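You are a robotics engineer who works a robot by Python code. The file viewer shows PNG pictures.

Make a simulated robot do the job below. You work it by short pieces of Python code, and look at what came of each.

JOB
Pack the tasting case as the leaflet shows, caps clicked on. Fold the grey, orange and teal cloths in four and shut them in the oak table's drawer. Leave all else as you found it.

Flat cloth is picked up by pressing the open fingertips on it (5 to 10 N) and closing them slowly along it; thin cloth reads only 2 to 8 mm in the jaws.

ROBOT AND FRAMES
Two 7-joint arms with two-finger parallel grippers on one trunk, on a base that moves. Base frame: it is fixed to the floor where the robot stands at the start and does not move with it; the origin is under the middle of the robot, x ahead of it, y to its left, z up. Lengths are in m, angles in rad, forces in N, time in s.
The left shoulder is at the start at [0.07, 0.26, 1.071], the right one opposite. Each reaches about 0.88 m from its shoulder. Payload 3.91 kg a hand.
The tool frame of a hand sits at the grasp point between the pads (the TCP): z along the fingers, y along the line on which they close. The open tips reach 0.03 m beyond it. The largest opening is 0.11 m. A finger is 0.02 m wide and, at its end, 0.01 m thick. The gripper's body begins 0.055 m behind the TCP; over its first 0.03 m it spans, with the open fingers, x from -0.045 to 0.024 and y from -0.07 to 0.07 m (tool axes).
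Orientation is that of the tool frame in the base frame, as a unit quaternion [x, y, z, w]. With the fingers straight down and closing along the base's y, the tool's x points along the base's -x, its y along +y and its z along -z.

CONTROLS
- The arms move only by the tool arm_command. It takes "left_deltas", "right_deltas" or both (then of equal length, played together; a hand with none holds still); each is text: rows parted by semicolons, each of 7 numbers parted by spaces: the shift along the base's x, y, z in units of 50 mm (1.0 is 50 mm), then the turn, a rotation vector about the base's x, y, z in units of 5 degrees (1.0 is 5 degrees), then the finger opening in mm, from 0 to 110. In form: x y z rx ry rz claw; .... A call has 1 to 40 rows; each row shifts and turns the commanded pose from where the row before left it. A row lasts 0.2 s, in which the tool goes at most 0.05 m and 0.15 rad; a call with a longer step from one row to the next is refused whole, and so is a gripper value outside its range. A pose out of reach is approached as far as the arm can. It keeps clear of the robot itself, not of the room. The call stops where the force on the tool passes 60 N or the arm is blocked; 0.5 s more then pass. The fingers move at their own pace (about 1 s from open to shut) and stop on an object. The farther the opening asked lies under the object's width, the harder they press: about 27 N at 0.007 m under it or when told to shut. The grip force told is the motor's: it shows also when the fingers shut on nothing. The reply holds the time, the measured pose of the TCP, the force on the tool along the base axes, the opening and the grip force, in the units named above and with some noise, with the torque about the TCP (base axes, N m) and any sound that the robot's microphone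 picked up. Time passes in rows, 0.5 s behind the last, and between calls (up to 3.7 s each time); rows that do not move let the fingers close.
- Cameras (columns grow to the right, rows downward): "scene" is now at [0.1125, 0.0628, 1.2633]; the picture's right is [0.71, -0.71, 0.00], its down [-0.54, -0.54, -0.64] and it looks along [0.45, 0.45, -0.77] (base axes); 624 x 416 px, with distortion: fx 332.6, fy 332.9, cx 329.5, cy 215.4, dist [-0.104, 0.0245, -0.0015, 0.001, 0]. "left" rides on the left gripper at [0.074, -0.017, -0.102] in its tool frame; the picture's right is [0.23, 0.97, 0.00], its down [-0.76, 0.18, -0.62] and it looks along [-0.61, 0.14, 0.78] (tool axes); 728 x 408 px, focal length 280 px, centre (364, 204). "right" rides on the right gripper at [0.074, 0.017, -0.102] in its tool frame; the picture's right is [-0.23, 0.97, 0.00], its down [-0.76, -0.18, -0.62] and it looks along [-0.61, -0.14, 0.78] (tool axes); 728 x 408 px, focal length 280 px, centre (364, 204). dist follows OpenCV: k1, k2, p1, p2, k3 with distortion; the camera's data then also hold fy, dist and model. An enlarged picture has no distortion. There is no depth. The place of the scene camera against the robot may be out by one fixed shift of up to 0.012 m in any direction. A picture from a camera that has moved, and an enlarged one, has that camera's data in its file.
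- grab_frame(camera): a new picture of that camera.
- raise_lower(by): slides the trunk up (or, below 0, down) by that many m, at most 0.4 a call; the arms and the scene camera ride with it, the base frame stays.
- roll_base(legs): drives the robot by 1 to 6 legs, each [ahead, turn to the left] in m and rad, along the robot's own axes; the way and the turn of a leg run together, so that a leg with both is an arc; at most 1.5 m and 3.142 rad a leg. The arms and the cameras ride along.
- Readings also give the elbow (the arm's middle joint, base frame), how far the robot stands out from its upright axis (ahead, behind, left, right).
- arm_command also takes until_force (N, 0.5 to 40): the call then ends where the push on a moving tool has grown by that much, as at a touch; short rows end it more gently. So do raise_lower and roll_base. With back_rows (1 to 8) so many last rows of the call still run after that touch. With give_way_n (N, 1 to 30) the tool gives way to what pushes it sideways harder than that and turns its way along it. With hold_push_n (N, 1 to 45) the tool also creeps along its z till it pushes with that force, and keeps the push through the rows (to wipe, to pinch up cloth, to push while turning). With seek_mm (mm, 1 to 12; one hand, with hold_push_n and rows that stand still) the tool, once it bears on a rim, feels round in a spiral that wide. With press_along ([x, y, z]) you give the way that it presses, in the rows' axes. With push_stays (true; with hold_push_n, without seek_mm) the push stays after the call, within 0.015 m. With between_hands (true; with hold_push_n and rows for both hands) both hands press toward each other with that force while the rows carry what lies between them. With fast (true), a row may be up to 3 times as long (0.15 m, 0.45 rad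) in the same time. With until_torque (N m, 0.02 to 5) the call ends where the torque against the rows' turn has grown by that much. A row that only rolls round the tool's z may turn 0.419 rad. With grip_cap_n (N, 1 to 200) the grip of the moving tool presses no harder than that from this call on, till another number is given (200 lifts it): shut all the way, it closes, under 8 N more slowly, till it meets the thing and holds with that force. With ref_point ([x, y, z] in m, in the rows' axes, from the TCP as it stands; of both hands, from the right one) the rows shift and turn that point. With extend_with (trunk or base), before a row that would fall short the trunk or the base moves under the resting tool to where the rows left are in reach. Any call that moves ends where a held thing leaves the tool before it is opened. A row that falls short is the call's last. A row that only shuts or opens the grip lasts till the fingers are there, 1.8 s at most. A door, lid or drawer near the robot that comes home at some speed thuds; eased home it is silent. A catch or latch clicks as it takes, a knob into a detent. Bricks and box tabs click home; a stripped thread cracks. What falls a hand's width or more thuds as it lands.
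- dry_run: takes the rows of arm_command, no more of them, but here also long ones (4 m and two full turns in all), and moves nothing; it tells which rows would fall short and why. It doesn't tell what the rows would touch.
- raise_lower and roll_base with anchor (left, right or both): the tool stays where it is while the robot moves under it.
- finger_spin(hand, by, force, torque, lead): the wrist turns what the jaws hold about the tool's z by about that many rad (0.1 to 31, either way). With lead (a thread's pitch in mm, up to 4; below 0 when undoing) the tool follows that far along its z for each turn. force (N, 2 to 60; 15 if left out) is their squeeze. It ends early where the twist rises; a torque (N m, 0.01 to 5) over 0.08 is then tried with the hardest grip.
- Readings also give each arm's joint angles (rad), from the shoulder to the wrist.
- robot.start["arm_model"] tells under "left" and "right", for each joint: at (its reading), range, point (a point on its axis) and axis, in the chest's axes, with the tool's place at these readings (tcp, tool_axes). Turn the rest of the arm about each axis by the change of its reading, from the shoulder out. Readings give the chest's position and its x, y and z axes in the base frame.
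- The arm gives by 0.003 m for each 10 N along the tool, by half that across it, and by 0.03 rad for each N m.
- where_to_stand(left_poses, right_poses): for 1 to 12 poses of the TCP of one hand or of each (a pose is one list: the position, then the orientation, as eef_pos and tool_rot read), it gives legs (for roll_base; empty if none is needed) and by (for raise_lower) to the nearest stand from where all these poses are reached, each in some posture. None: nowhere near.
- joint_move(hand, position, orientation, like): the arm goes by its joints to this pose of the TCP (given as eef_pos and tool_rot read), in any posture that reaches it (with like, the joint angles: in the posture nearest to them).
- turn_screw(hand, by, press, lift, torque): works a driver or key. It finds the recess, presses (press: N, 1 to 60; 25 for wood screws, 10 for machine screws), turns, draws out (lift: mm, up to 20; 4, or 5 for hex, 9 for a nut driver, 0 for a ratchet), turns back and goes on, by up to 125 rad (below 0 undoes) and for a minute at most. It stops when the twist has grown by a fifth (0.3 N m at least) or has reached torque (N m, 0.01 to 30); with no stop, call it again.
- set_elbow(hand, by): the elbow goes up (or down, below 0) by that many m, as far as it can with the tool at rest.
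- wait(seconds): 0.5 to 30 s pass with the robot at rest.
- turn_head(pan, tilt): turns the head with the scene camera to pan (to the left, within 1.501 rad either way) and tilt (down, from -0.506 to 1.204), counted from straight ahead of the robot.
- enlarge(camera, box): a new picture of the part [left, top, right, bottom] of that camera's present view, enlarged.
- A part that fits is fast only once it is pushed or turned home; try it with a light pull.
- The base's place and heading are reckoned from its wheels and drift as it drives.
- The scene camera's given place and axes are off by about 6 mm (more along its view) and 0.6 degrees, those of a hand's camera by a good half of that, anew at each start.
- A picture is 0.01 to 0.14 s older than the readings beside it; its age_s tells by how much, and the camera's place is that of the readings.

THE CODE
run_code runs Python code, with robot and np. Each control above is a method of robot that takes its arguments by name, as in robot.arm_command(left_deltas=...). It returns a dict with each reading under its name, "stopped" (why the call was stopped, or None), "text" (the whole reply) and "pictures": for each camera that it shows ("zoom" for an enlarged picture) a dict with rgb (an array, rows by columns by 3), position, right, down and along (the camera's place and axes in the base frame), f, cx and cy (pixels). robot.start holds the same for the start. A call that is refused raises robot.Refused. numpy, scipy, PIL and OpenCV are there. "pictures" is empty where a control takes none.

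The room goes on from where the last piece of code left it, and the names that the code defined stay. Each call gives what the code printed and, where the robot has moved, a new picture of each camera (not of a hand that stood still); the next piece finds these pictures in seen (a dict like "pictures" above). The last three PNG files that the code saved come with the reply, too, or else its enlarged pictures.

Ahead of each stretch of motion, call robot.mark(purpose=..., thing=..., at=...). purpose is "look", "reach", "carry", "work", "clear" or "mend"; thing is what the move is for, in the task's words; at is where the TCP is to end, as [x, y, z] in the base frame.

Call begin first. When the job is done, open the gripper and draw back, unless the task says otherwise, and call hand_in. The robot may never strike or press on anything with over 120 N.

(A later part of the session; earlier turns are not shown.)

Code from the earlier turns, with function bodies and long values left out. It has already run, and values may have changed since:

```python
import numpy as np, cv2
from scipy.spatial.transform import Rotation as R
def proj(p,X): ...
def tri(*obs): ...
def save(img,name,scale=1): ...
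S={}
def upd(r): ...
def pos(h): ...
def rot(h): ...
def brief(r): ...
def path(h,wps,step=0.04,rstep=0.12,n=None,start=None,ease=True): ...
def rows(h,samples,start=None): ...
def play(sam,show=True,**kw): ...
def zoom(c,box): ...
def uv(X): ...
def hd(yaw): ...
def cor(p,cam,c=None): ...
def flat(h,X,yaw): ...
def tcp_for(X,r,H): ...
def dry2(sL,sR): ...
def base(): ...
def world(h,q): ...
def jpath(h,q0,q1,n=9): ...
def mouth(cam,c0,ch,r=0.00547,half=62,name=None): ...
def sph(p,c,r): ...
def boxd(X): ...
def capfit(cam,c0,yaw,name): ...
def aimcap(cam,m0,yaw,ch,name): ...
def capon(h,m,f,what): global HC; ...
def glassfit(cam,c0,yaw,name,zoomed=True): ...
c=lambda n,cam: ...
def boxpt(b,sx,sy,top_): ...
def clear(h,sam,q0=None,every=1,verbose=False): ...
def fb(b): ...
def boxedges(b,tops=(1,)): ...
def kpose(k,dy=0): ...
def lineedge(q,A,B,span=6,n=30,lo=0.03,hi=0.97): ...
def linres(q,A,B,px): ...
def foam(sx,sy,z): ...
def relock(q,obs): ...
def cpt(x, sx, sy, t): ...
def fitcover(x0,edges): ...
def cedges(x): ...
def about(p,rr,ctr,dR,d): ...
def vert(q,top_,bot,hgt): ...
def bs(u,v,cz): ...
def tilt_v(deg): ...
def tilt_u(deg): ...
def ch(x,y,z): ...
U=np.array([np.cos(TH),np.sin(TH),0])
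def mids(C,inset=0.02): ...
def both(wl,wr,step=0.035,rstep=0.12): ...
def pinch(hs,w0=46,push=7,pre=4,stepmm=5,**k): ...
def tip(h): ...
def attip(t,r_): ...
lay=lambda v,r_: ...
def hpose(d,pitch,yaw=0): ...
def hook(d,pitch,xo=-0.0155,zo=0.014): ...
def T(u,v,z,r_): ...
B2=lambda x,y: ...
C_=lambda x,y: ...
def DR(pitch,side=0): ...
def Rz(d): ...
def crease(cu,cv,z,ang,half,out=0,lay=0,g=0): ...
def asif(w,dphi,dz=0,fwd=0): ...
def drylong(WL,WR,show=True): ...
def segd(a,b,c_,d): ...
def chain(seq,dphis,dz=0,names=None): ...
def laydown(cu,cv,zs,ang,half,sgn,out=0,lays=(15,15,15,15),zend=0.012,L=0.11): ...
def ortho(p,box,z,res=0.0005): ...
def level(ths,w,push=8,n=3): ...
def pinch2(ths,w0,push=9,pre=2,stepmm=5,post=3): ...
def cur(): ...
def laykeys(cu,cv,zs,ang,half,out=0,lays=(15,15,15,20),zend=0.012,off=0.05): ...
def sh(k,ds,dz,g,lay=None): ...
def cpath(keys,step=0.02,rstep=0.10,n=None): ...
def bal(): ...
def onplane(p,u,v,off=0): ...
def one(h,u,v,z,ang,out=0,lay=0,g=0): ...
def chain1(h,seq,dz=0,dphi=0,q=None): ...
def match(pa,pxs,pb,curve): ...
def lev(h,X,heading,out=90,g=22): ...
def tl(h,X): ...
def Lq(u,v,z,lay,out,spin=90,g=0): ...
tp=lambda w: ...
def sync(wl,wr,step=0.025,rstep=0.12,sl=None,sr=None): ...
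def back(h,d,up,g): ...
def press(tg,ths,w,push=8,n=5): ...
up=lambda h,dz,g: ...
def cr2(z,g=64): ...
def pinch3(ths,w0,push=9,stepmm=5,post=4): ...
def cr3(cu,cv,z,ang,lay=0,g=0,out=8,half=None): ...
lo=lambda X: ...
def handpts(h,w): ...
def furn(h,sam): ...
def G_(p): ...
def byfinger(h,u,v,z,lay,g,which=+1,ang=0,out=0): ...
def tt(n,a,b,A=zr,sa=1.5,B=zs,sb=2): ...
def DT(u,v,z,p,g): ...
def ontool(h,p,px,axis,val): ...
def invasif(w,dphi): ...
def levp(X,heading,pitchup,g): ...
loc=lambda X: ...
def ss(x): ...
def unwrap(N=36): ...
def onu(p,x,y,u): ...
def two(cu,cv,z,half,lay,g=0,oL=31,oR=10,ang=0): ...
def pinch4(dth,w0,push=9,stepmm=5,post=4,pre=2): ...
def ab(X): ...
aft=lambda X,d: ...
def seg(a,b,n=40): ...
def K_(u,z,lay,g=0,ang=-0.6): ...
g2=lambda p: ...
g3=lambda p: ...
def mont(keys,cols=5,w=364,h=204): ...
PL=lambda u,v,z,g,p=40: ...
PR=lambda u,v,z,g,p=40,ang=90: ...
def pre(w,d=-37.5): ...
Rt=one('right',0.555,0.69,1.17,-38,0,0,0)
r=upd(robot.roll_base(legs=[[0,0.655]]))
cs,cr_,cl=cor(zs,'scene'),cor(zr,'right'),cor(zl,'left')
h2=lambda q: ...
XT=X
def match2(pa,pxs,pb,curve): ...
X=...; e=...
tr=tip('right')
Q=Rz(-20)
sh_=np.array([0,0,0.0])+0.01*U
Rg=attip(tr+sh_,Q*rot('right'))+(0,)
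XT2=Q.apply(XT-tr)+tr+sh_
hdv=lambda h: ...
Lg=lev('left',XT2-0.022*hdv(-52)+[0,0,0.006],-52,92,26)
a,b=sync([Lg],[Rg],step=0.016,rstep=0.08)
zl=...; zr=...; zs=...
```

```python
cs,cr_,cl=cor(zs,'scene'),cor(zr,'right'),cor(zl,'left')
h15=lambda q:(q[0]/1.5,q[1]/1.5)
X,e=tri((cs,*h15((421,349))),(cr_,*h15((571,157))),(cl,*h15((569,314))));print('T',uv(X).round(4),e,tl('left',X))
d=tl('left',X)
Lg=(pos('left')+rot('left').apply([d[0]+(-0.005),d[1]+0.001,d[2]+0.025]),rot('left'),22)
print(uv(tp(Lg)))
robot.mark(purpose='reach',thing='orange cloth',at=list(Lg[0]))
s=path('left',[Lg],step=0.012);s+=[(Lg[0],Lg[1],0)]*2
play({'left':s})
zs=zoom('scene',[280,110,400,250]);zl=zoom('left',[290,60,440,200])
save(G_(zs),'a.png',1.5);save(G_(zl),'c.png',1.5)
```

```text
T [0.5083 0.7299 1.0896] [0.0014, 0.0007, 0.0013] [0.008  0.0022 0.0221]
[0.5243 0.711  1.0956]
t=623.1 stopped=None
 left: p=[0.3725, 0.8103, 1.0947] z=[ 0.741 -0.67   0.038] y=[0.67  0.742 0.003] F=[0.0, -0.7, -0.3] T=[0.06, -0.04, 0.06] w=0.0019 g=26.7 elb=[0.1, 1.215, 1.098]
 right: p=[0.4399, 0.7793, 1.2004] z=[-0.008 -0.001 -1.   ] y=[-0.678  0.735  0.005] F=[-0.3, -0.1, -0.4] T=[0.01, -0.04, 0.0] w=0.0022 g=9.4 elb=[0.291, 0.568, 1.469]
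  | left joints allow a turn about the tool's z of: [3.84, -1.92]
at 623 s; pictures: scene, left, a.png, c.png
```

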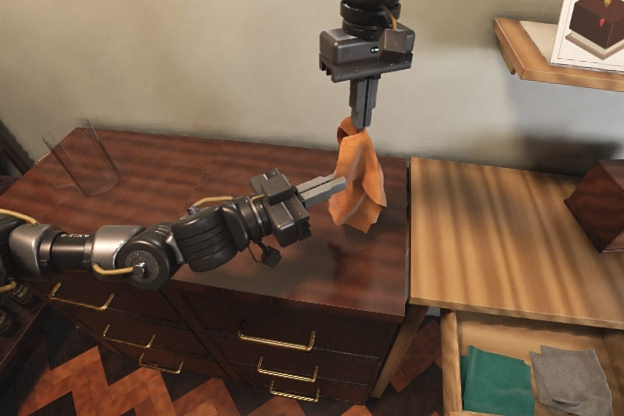

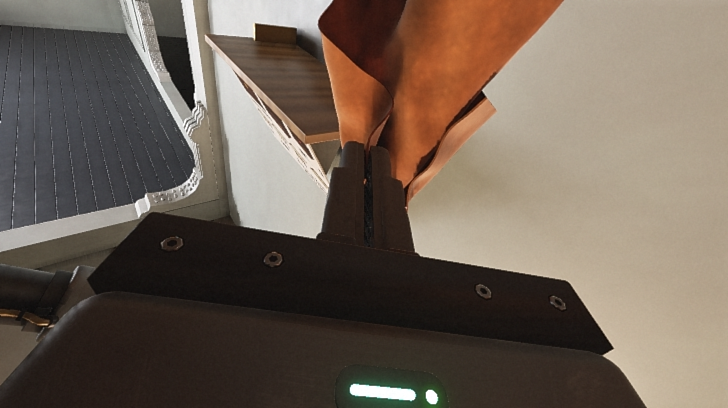

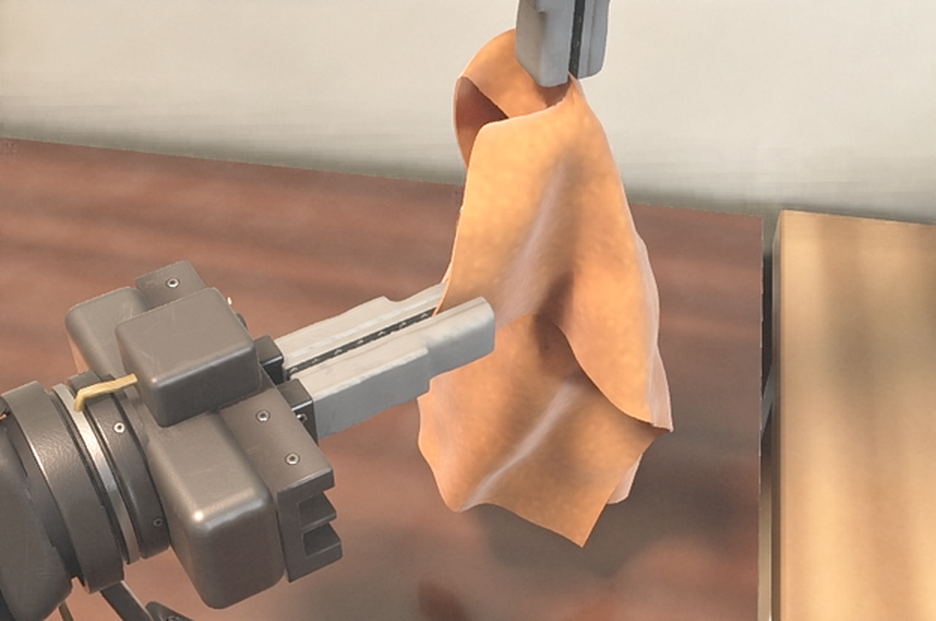

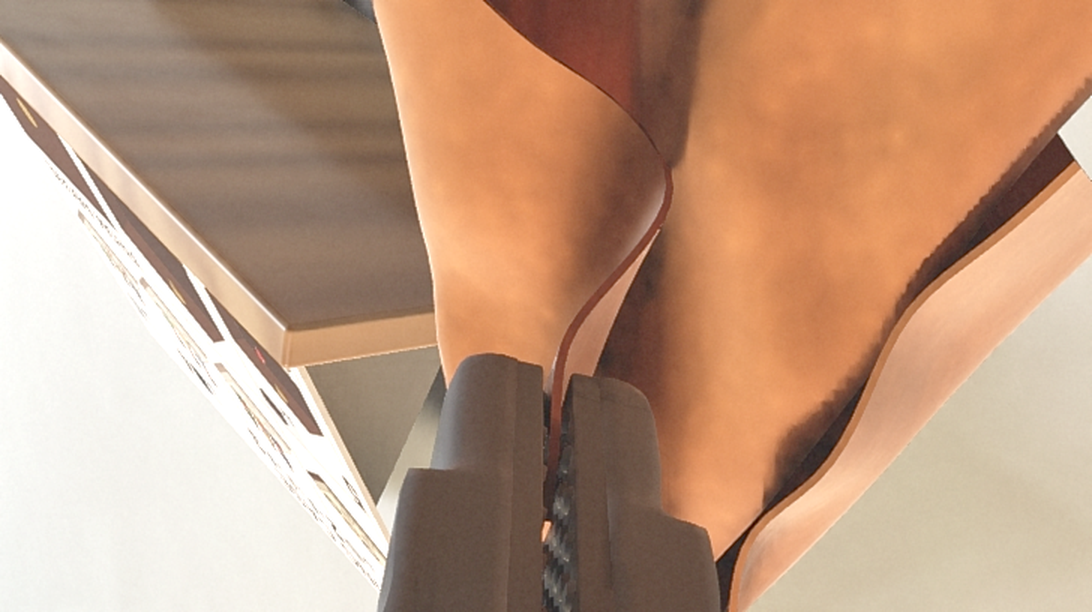

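```python
print(uv(tip('left')),uv(tip('right')))
wl=[one('left',0.525,0.745,1.14,32,76,0,0),one('left',0.53,0.76,1.19,22,55,0,0),one('left',0.535,0.755,1.225,14,40,0,0)]
wr=[one('right',0.56,0.675,1.165,-42,12,0,0),one('right',0.552,0.68,1.165,-28,25,0,0),one('right',0.548,0.695,1.163,-16,38,0,0)]
a,b=sync(wl,wr,step=0.018,rstep=0.1)
wl2=[one('left',0.535,0.757,1.245,10,32,0,0),one('left',0.535,0.758,1.265,5,24,0,0),one('left',0.535,0.76,1.275,0,18,0,0)]
wr2=[one('right',0.545,0.665,1.175,-12,45,0,24),one('right',0.53,0.61,1.14,-6,65,0,24),one('right',0.52,0.59,1.08,0,85,0,24)]
Ro=(b[-1][0],b[-1][1],24)
a2,b2=sync(wl2,wr2,step=0.02,rstep=0.11,sl=a[-1],sr=Ro)
A=a+[a[-1]]*2+a2;Bq=b+[Ro]*2+b2;print(len(a),len(A))
print(np.round([np.linalg.norm(tp(x)-tp(y)) for x,y in zip(a,b)],3))
print(min(np.linalg.norm(handpts('left',x)[:,None]-handpts('right',y)[None],axis=2).min() for x,y in zip(A,Bq)))
furn('right',Bq);clear('right',Bq,every=2)
chain(list(zip(A,Bq))[::3]+[(A[-1],Bq[-1])],[0]*30)
ok=dry2(A,Bq)
```

```text
[0.5247 0.7106 1.0959] [0.5671 0.6921 1.1704]
13 27
[0.083 0.078 0.077 0.08  0.08  0.079 0.08  0.083 0.086 0.084 0.084 0.086 0.087]
0.06127712270328525
right {'table': (0.089, 26), 'panel': (0.246, 26), 'fwall': (0.246, 26), 'lwall': (0.141, 26), 'rwall': (0.322, 26), 'cab': (0.153, 26)}
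right least shelf clearance (np.float64(0.068), 'p6', 20)
0 L err 0.00 m 0.25 [ 1.06  0.82 -1.57  2.27  0.31 -0.41  1.01] | R err 0.00 m 0.26 [ 2.25 -0.15 -2.09  1.23 -1.19  0.83  2.37] | arms 0.315
1 L err 0.01 m 0.21 [ 1.42  0.93 -1.58  2.3  -0.13 -0.35  1.47] | R err 0.00 m 0.42 [ 2.26  0.05 -1.98  1.54 -1.05  0.57  2.37] | arms 0.291
2 L err 0.00 m 0.30 [ 1.73  0.89 -1.58  2.21 -0.52 -0.08  1.77] | R err 0.00 m 0.53 [ 2.23  0.18 -1.93  1.71 -0.94  0.41  2.29] | arms 0.273
3 L err 0.00 m 0.48 [ 1.95  0.77 -1.59  2.03 -0.77  0.25  1.81] | R err 0.00 m 0.66 [ 2.17  0.31 -1.88  1.82 -0.81  0.28  2.14] | arms 0.268
4 L err 0.00 m 0.55 [ 2.07  0.64 -1.63  1.87 -0.92  0.45  1.74] | R err 0.00 m 0.65 [ 2.09  0.39 -1.85  1.87 -0.69  0.23  2.  ] | arms 0.267
5 L err 0.00 m 0.52 [ 2.1   0.62 -1.64  1.84 -0.95  0.49  1.72] | R err 0.00 m 0.63 [ 2.07  0.44 -1.84  1.89 -0.68  0.22  1.96] | arms 0.277
6 L err 0.00 m 0.40 [ 2.22  0.49 -1.72  1.68 -1.07  0.66  1.58] | R err 0.00 m 0.52 [ 1.95  0.67 -1.81  1.99 -0.52  0.21  1.76] | arms 0.345
7 L err 0.00 m 0.34 [ 2.3   0.4  -1.81  1.58 -1.13  0.78  1.47] | R err 0.00 m 0.48 [ 1.75  0.87 -1.81  2.04 -0.28  0.28  1.51] | arms 0.421
8 L err 0.00 m 0.31 [ 2.35  0.32 -1.89  1.51 -1.15  0.86  1.36] | R err 0.00 m 0.56 [ 1.48  0.92 -1.81  1.95 -0.01  0.45  1.31] | arms 0.487
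9 L err 0.00 m 0.31 [ 2.38  0.29 -1.93  1.48 -1.16  0.9   1.32] | R err 0.00 m 0.62 [ 1.38  0.92 -1.8   1.9   0.08  0.54  1.25] | arms 0.512
every row is in reach
at 623 s; pictures: scene
```

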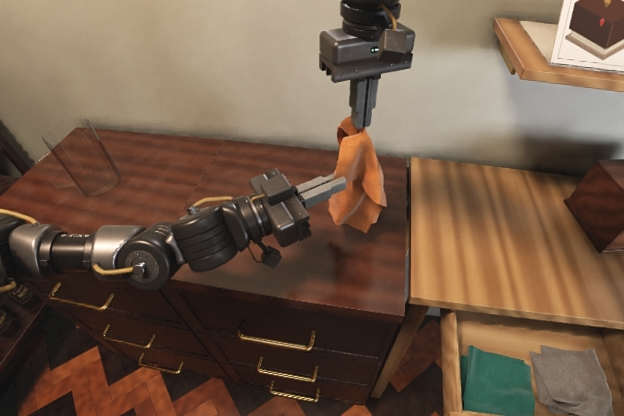

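```python
robot.mark(purpose='work',thing='orange cloth',at=list(A[-1][0]))
play({'left':A,'right':Bq})
zs=zoom('scene',[270,50,410,250]);zr=zoom('right',[280,0,460,230]);zl=zoom('left',[280,10,460,200])
save(G_(zs),'a.png',2);save(G_(zr),'b.png',2);save(G_(zl),'c.png',2)
```

```text
t=630.1 stopped=None
 left: p=[0.3952, 0.8493, 1.3039] z=[ 0.051 -0.301 -0.952] y=[ 0.986  0.168 -0.001] F=[0.3, -0.2, -0.6] T=[0.03, 0.03, 0.01] w=0.0019 g=27.5 elb=[0.159, 1.055, 1.508]
 right: p=[0.4159, 0.641, 1.0826] z=[-0.168  0.982 -0.089] y=[-0.986 -0.168  0.009] F=[-0.2, 0.0, -0.5] T=[0.07, 0.01, -0.05] w=0.0243 g=0.0 elb=[0.325, 0.189, 1.204]
  | left joints allow a turn about the tool's z of: [4.712, -1.745]
  | right joints allow a turn about the tool's z of: [1.745, -4.363]
at 632 s; pictures: scene, right, left, a.png, b.png, c.png
```

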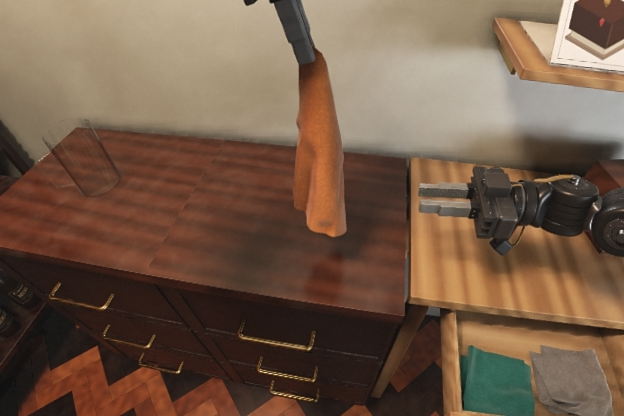

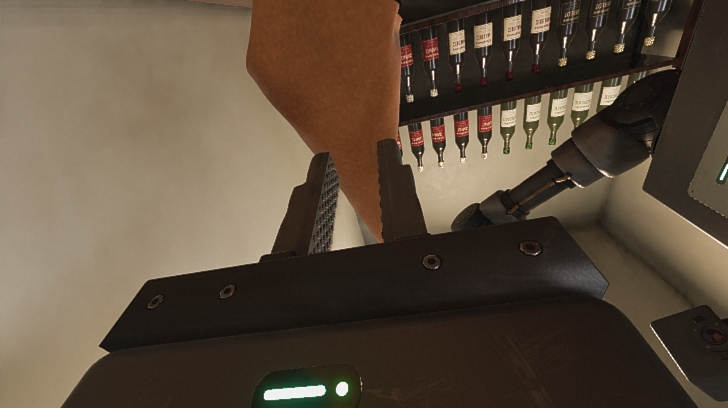

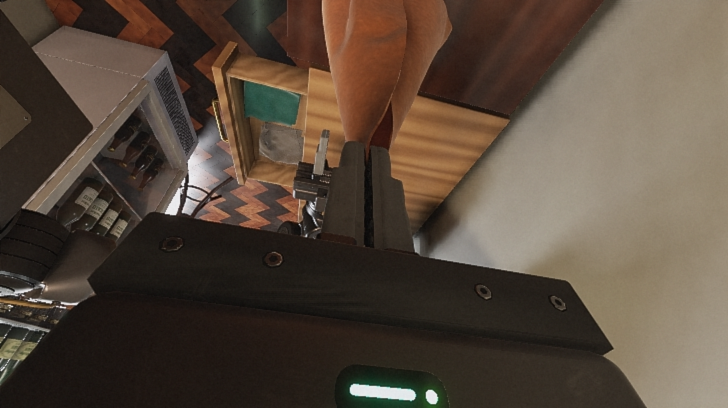

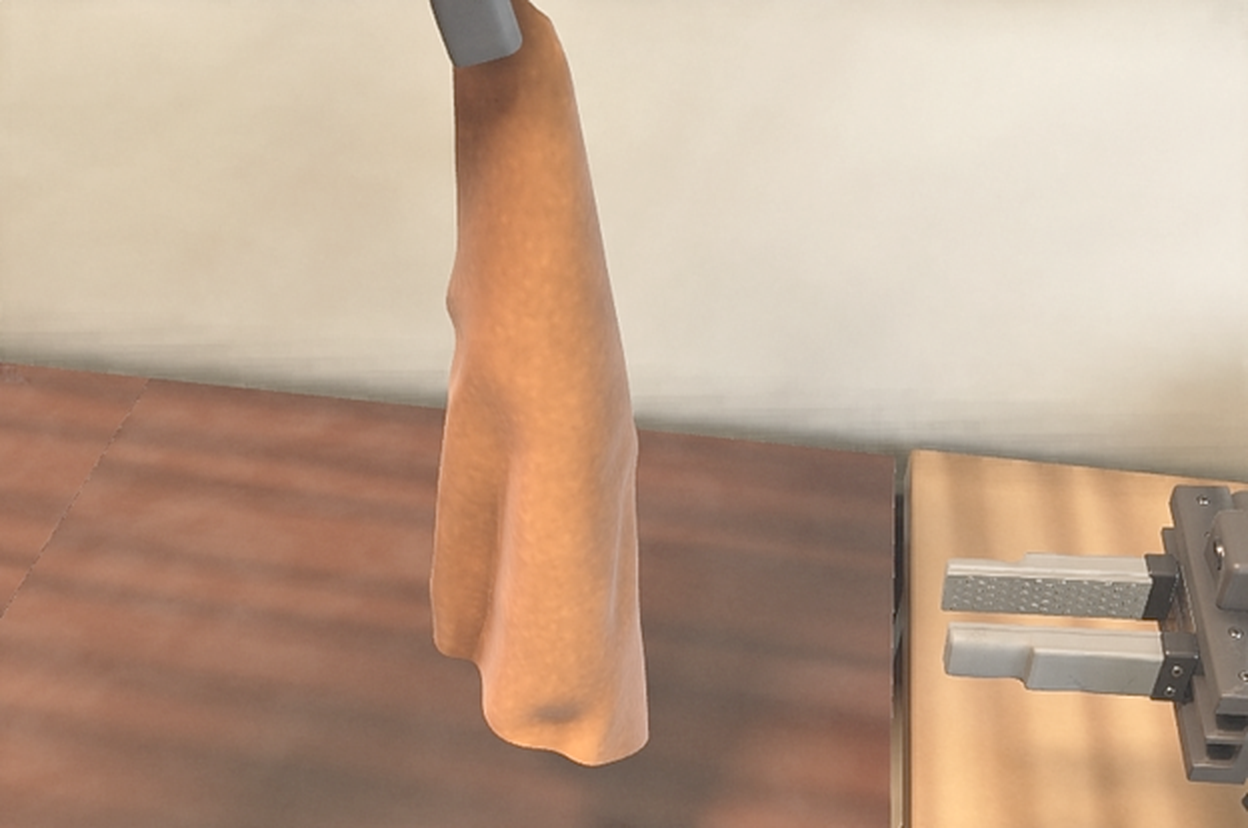

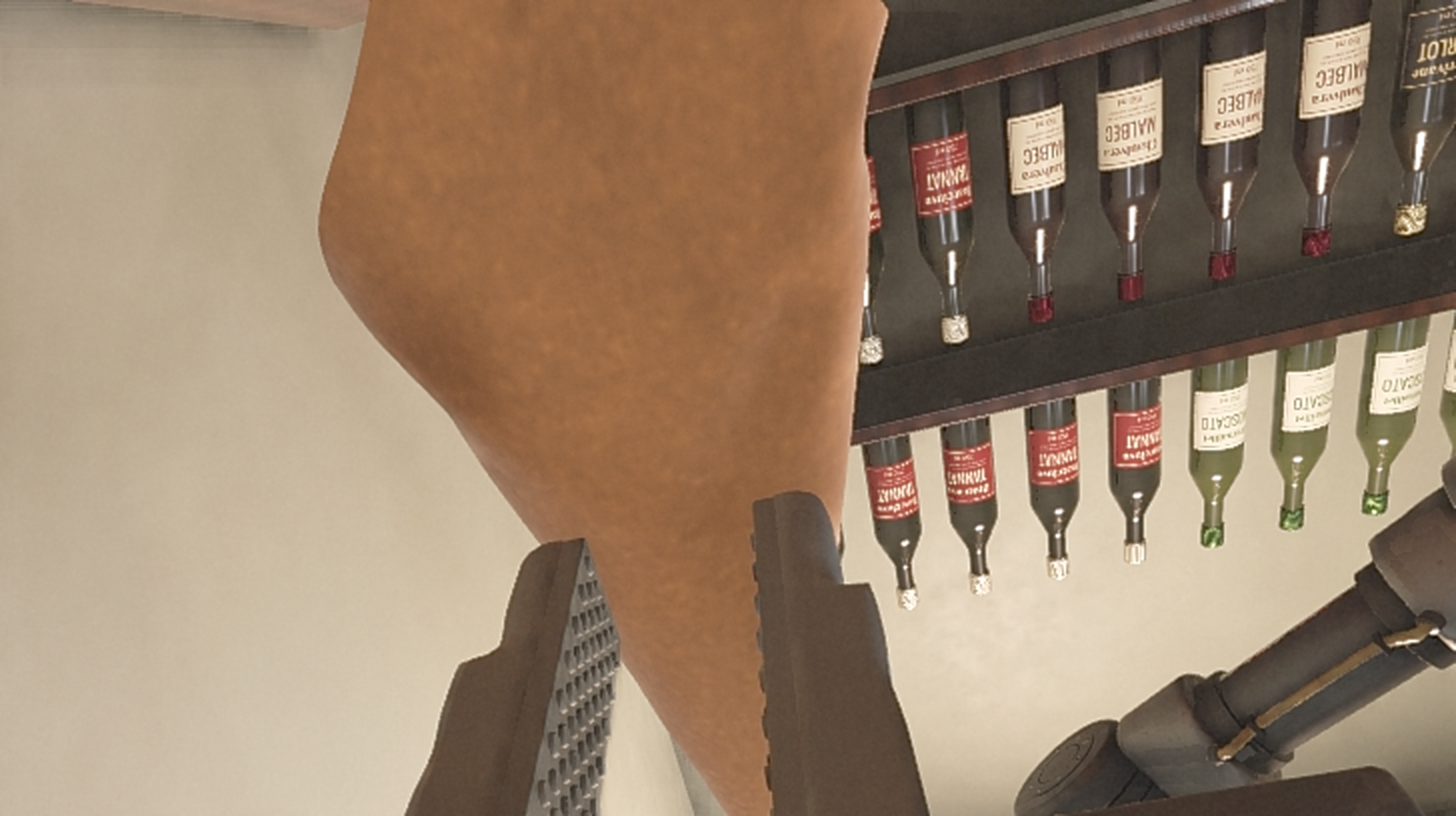

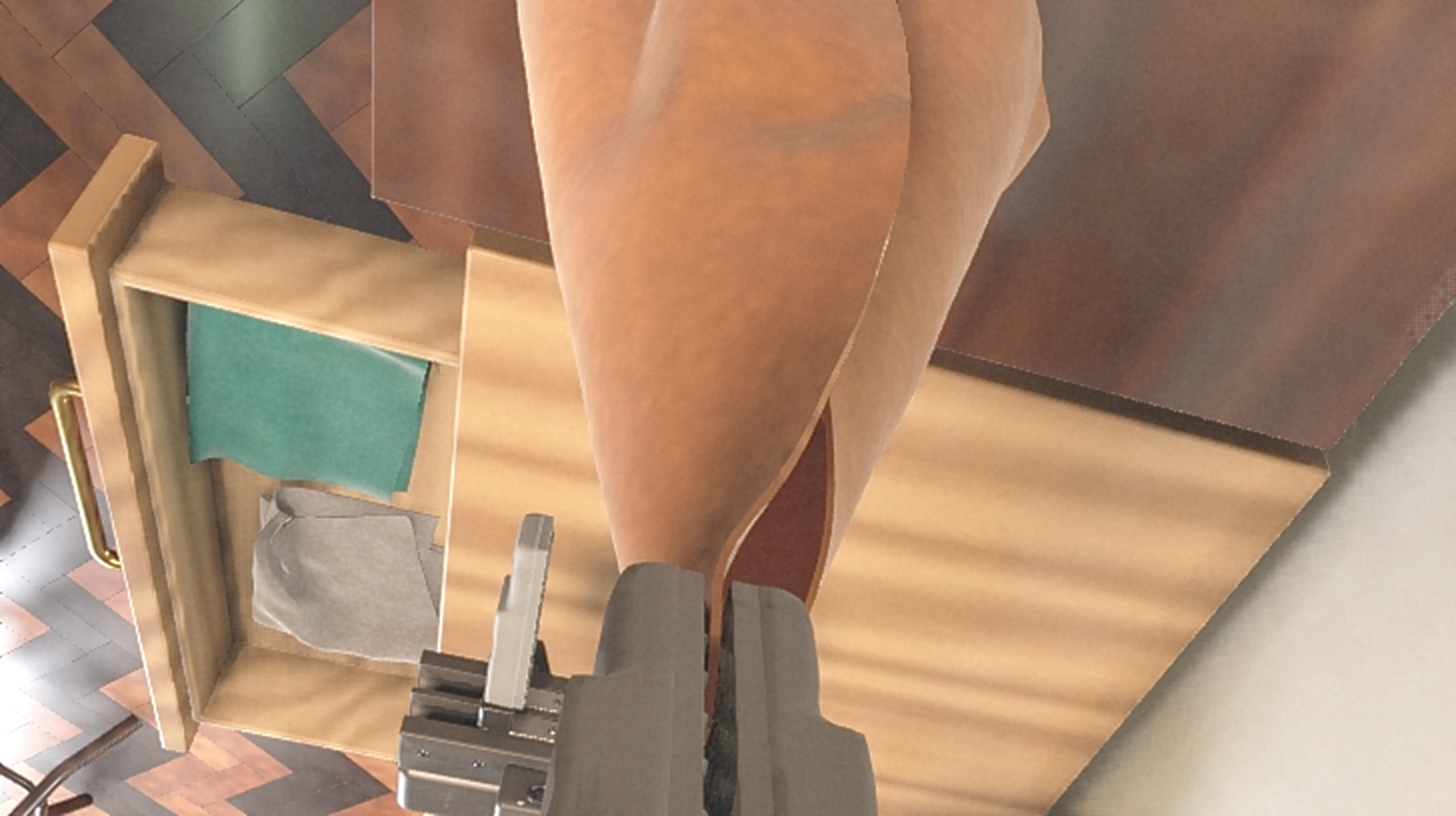

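```python
N=22;w=np.ones(N);w[0]=0.4;w[1]=0.75;w[-1]=0.3;w[-2]=0.6;w[-3]=0.85;s_=np.cumsum(w)/w.sum()
r0=rot('left');p0=pos('left')
sL=[(p0,r0*R.from_rotvec([0,0,np.radians(165)*s]),0) for s in s_]
chain1('left',sL[::4]+[sL[-1]]);print(max((a[1]*b[1].inv()).magnitude() for a,b in zip(sL,sL[1:])))
t=robot.dry_run(left_deltas=rows('left',sL))['text'];print(t)
if 'every row' in t:
    robot.mark(purpose='work',thing='orange cloth',at=list(p0))
    play({'left':sL})
    zs=zoom('scene',[270,50,410,250]);zr=zoom('right',[250,0,480,230]);zl=zoom('left',[280,10,460,200])
    save(G_(zs),'a.png',2);save(G_(zr),'b.png',2);save(G_(zl),'c.png',2)
```

```text
0 err 0.00 m 0.30 [ 2.38  0.29 -1.93  1.47 -1.17  0.9   1.25] elbow [0.34 1.01 1.51] wrist [0.54 0.83 1.48]
1 err 0.00 m 0.43 [ 2.42  0.28 -2.03  1.5  -1.04  0.94  0.77] elbow [0.32 1.01 1.52] wrist [0.54 0.83 1.48]
2 err 0.00 m 0.44 [ 2.47  0.26 -2.12  1.52 -0.9   0.97  0.26] elbow [0.31 1.   1.53] wrist [0.54 0.83 1.48]
3 err 0.00 m 0.35 [ 2.51  0.25 -2.21  1.54 -0.77  1.   -0.25] elbow [0.3  1.   1.54] wrist [0.54 0.83 1.48]
4 err 0.00 m 0.27 [ 2.55  0.23 -2.3   1.56 -0.63  1.02 -0.76] elbow [0.3  0.99 1.55] wrist [0.54 0.83 1.48]
5 err 0.00 m 0.20 [ 2.58  0.21 -2.37  1.57 -0.52  1.03 -1.2 ] elbow [0.29 0.99 1.56] wrist [0.54 0.83 1.48]
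6 err 0.00 m 0.22 [ 2.57  0.22 -2.35  1.57 -0.55  1.03 -1.26] elbow [0.29 0.99 1.55] wrist [0.54 0.83 1.48]
0.1447132294367161
every row is in reach
t=640.8 stopped=None
 left: p=[0.3949, 0.8492, 1.3034] z=[ 0.043 -0.3   -0.953] y=[-0.908 -0.409  0.087] F=[0.4, -0.4, -0.4] T=[0.05, 0.05, 0.01] w=0.0019 g=27.0 elb=[0.122, 1.032, 1.548]
 right: p=[0.416, 0.6414, 1.0825] z=[-0.168  0.982 -0.089] y=[-0.986 -0.168  0.009] F=[-0.5, -0.2, -0.5] T=[0.08, 0.0, -0.12] w=0.0243 g=0.1 elb=[0.325, 0.189, 1.204]
  | left joints allow a turn about the tool's z of: [1.92, -4.712]
at 643 s; pictures: scene, left, a.png, b.png, c.png
```

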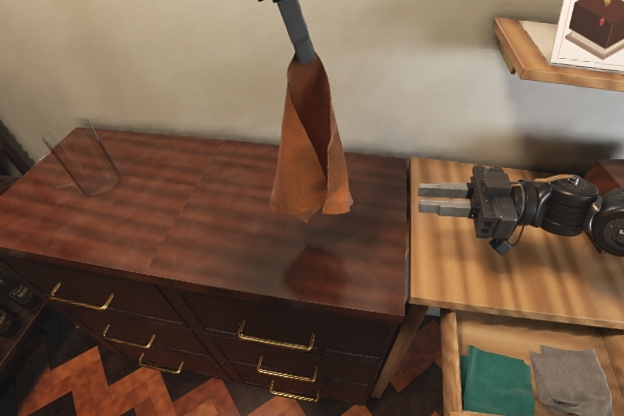

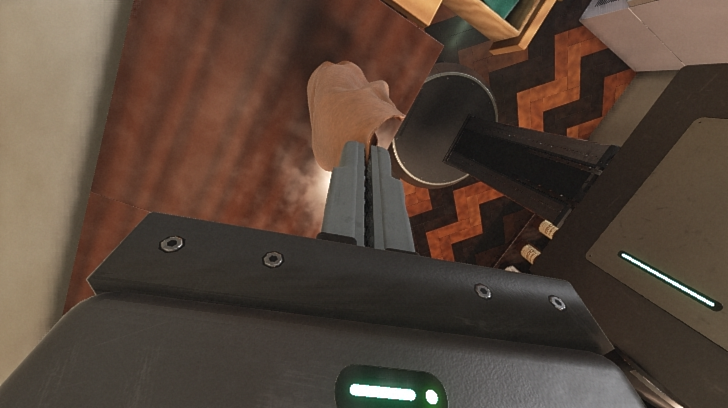

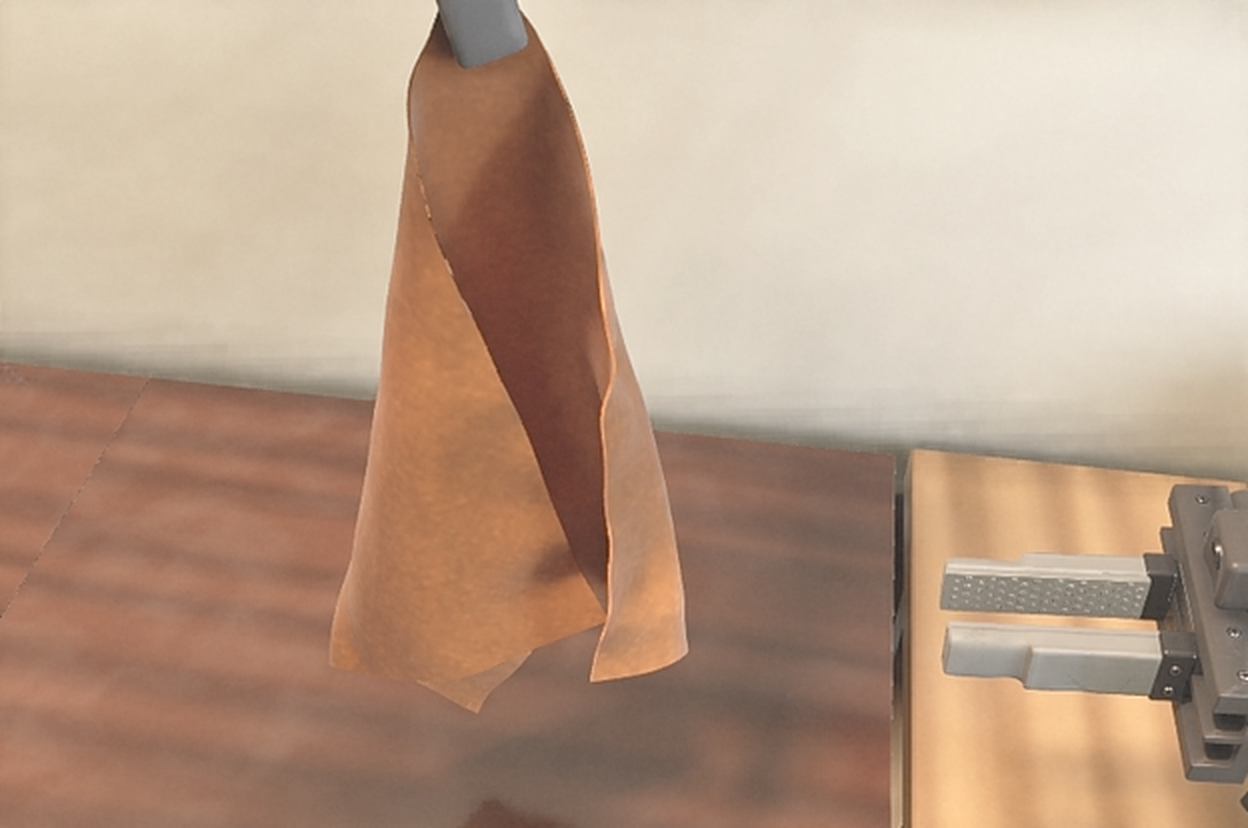

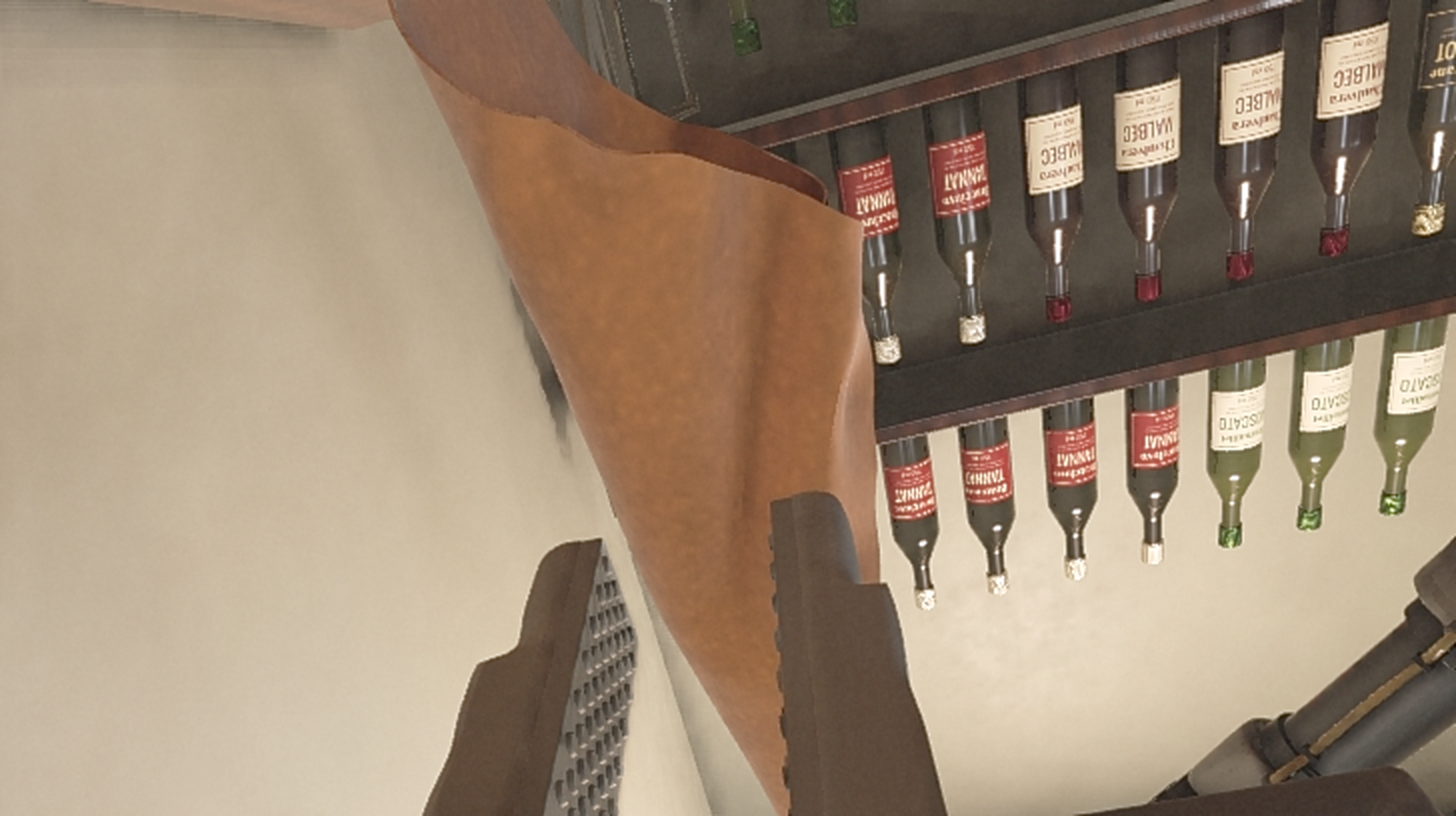

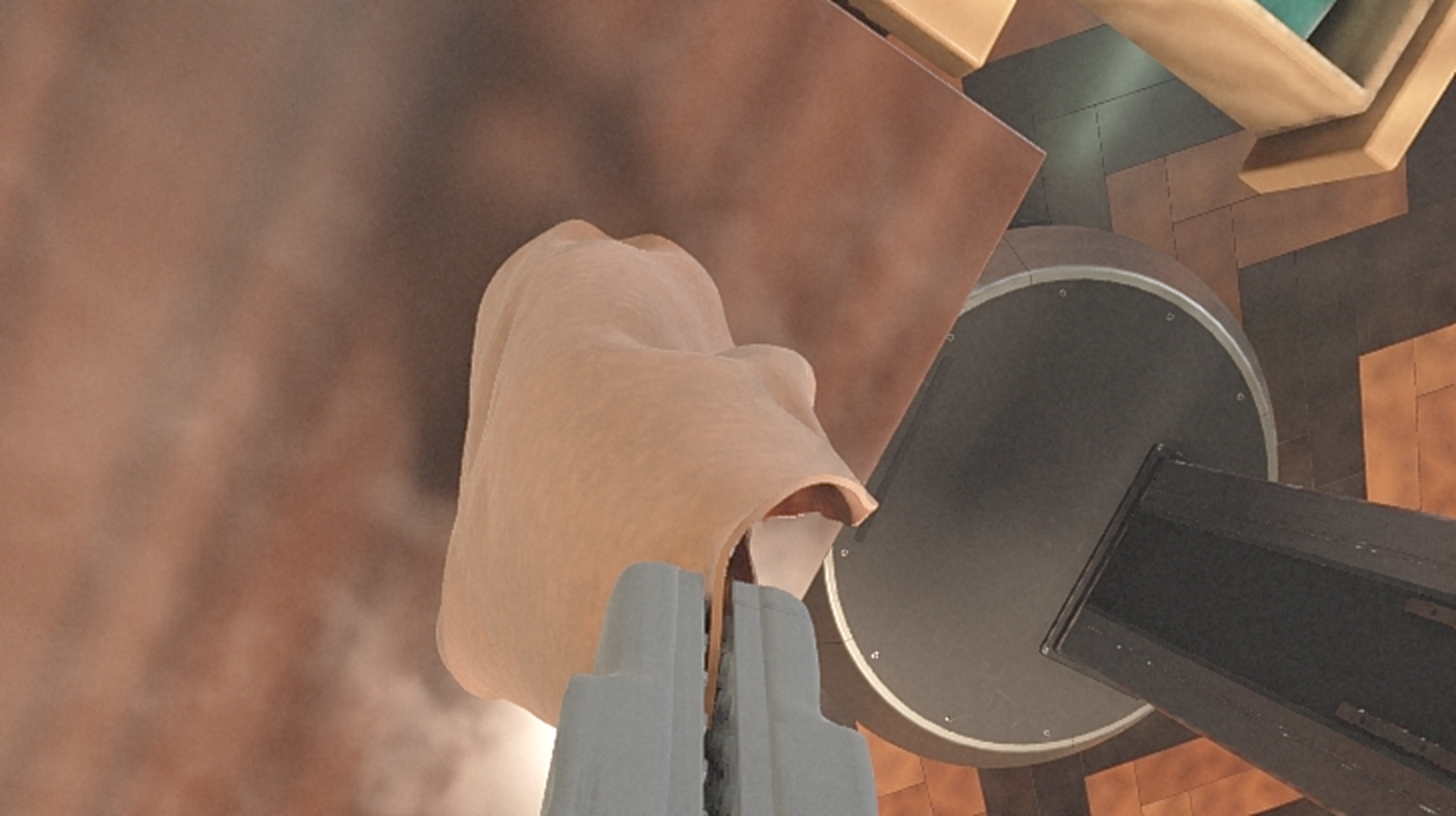

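```python
cs,cr_,cl=cor(zs,'scene'),cor(zr,'right'),cor(zl,'left')
X,e=tri((cs,*h2((591,683))),(cr_,*h2((862,226))));XC=X;print('C2',uv(X).round(4),e,proj(cl,X)*2)
E1=match2(cs,[(598,655),(606,620),(607,550),(603,440),(612,375)],cr_,[(862,226),(860,290),(866,335),(874,400),(878,560)])
E2=match2(cs,[(620,680),(655,673),(686,655)],cr_,[(862,226),(820,200),(760,178),(700,157),(640,153),(600,145),(545,118),(490,105),(440,78)])
zs2=zoom('scene',[305,180,365,225]);zr2=zoom('right',[330,30,430,120]);save(G_(zs2),'a.png',1.5);save(G_(zr2),'b.png',1.5)
```

```text
C2 [0.4796 0.7208 1.0576] [0.0014, 0.0014] [820.6087 426.3564]
(598, 655) -> [862. 305.] [0.4815 0.7183 1.0737] [0.0, 0.0]
(606, 620) -> [872. 381.] [0.4822 0.7157 1.092 ] [0.0, 0.0]
(607, 550) -> [876. 499.] [0.4856 0.7162 1.1235] [0.0001, 0.0001]
(603, 440) -> [878. 560.] [0.4935 0.7232 1.1532] [0.0095, 0.0095]
(612, 375) -> [878. 560.] [0.4989 0.7255 1.1639] [0.0197, 0.0197]
(620, 680) -> [759. 178.] [0.5002 0.7117 1.0402] [0.0, 0.0]
(655, 673) -> [687. 156.] [0.5141 0.6987 1.0315] [0.0, 0.0]
(686, 655) -> [557. 124.] [0.5375 0.6874 1.0194] [0.0, 0.0]
at 648 s; pictures: a.png, b.png
```

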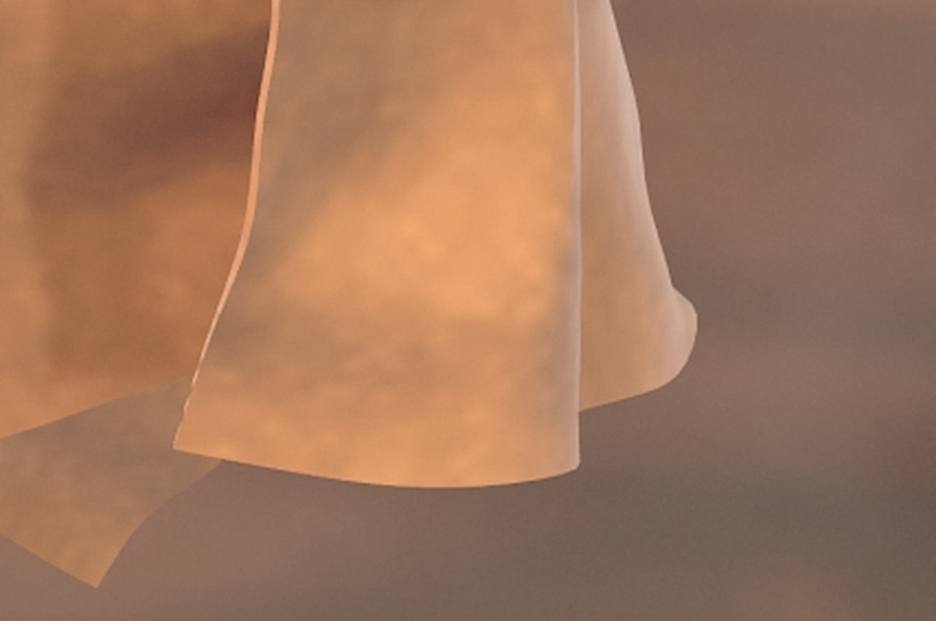

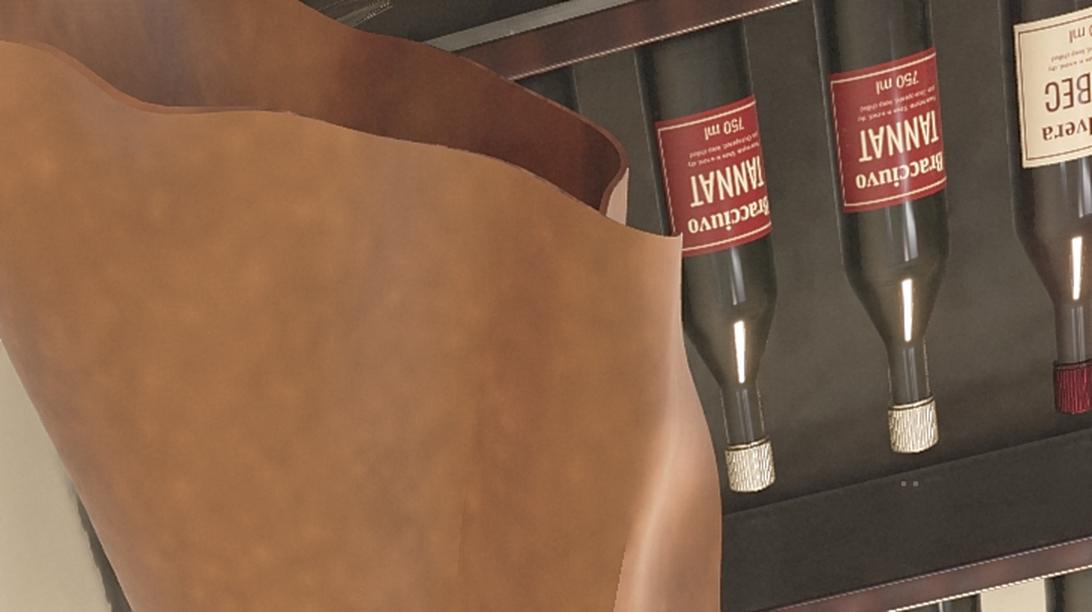

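```python
tl_=tip('left');r0=rot('left')
Lg=attip(tl_+0.012*U,r0*R.from_rotvec([0,0,np.radians(-78)]))+(0,)
XC2=Rz(78).apply(XC-tl_)+tl_+0.012*U;print(uv(XC2))
Rg=lev('right',XC2-0.055*hdv(48)+[0,0,0.004],48,88,20)
a,b=sync([Lg],[Rg],step=0.012,rstep=0.10);print(len(a))
chain(list(zip(a,b))[::4]+[(a[-1],b[-1]),(Lg,lev('right',XC2+0.02*hdv(48),48,88,20))],[0]*30);furn('right',b)
if dry2(a,b):
    robot.mark(purpose='reach',thing='orange cloth',at=list(Rg[0]))
    play({'left':a,'right':b})
    zs=zoom('scene',[290,130,420,240]);zr=zoom('right',[280,20,460,200]);zl=zoom('left',[280,10,460,200])
    save(G_(zs),'a.png',2);save(G_(zr),'b.png',2);save(G_(zl),'c.png',2)
```

```text
[0.5732 0.6975 1.0576]
16
0 L err 0.00 m 0.31 [ 2.53  0.24 -2.26  1.55 -0.71  1.02 -1.29] | R err 0.00 m 0.60 [ 1.41  0.92 -1.85  1.92  0.12  0.49  1.27] | arms 0.510
1 L err 0.00 m 0.38 [ 2.49  0.24 -2.18  1.51 -0.83  1.   -0.99] | R err 0.00 m 0.47 [ 1.33  0.91 -1.82  2.05  0.2   0.17  1.23] | arms 0.500
2 L err 0.00 m 0.45 [ 2.45  0.25 -2.11  1.48 -0.95  0.98 -0.69] | R err 0.00 m 0.36 [ 1.24  0.87 -1.8   2.15  0.3  -0.15  1.13] | arms 0.489
3 L err 0.00 m 0.42 [ 2.42  0.25 -2.05  1.45 -1.05  0.96 -0.38] | R err 0.00 m 0.29 [ 1.11  0.77 -1.75  2.22  0.47 -0.45  0.96] | arms 0.479
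4 L err 0.00 m 0.37 [ 2.4   0.25 -2.03  1.43 -1.09  0.95 -0.21] | R err 0.00 m 0.27 [ 1.01  0.7  -1.7   2.24  0.59 -0.59  0.8 ] | arms 0.473
5 L err 0.00 m 0.38 [ 2.4   0.25 -2.03  1.43 -1.09  0.96 -0.21] | R err 0.00 m 0.49 [ 1.07  0.53 -1.67  2.02  0.49 -0.59  0.94] | arms 0.435
right {'table': (0.064, 15), 'panel': (0.171, 15), 'fwall': (0.181, 13), 'lwall': (0.123, 11), 'rwall': (0.324, 0), 'cab': (0.064, 15)}
every row is in reach
t=651.9 stopped=None
 left: p=[0.4065, 0.8516, 1.3031] z=[ 0.044 -0.293 -0.955] y=[ 0.21  -0.932  0.296] F=[0.0, -0.2, -0.4] T=[0.03, -0.01, -0.04] w=0.0019 g=27.0 elb=[0.154, 1.039, 1.52]
 right: p=[0.3999, 0.715, 1.0623] z=[ 0.528  0.849 -0.035] y=[-0.849  0.528  0.002] F=[0.0, 0.1, -0.2] T=[-0.01, -0.06, -0.05] w=0.0213 g=0.1 elb=[0.33, 0.256, 1.093]
  | left joints allow a turn about the tool's z of: [3.142, -3.316]
  | right joints allow a turn about the tool's z of: [2.094, -3.84]
at 654 s; pictures: scene, right, left, a.png, b.png, c.png
```

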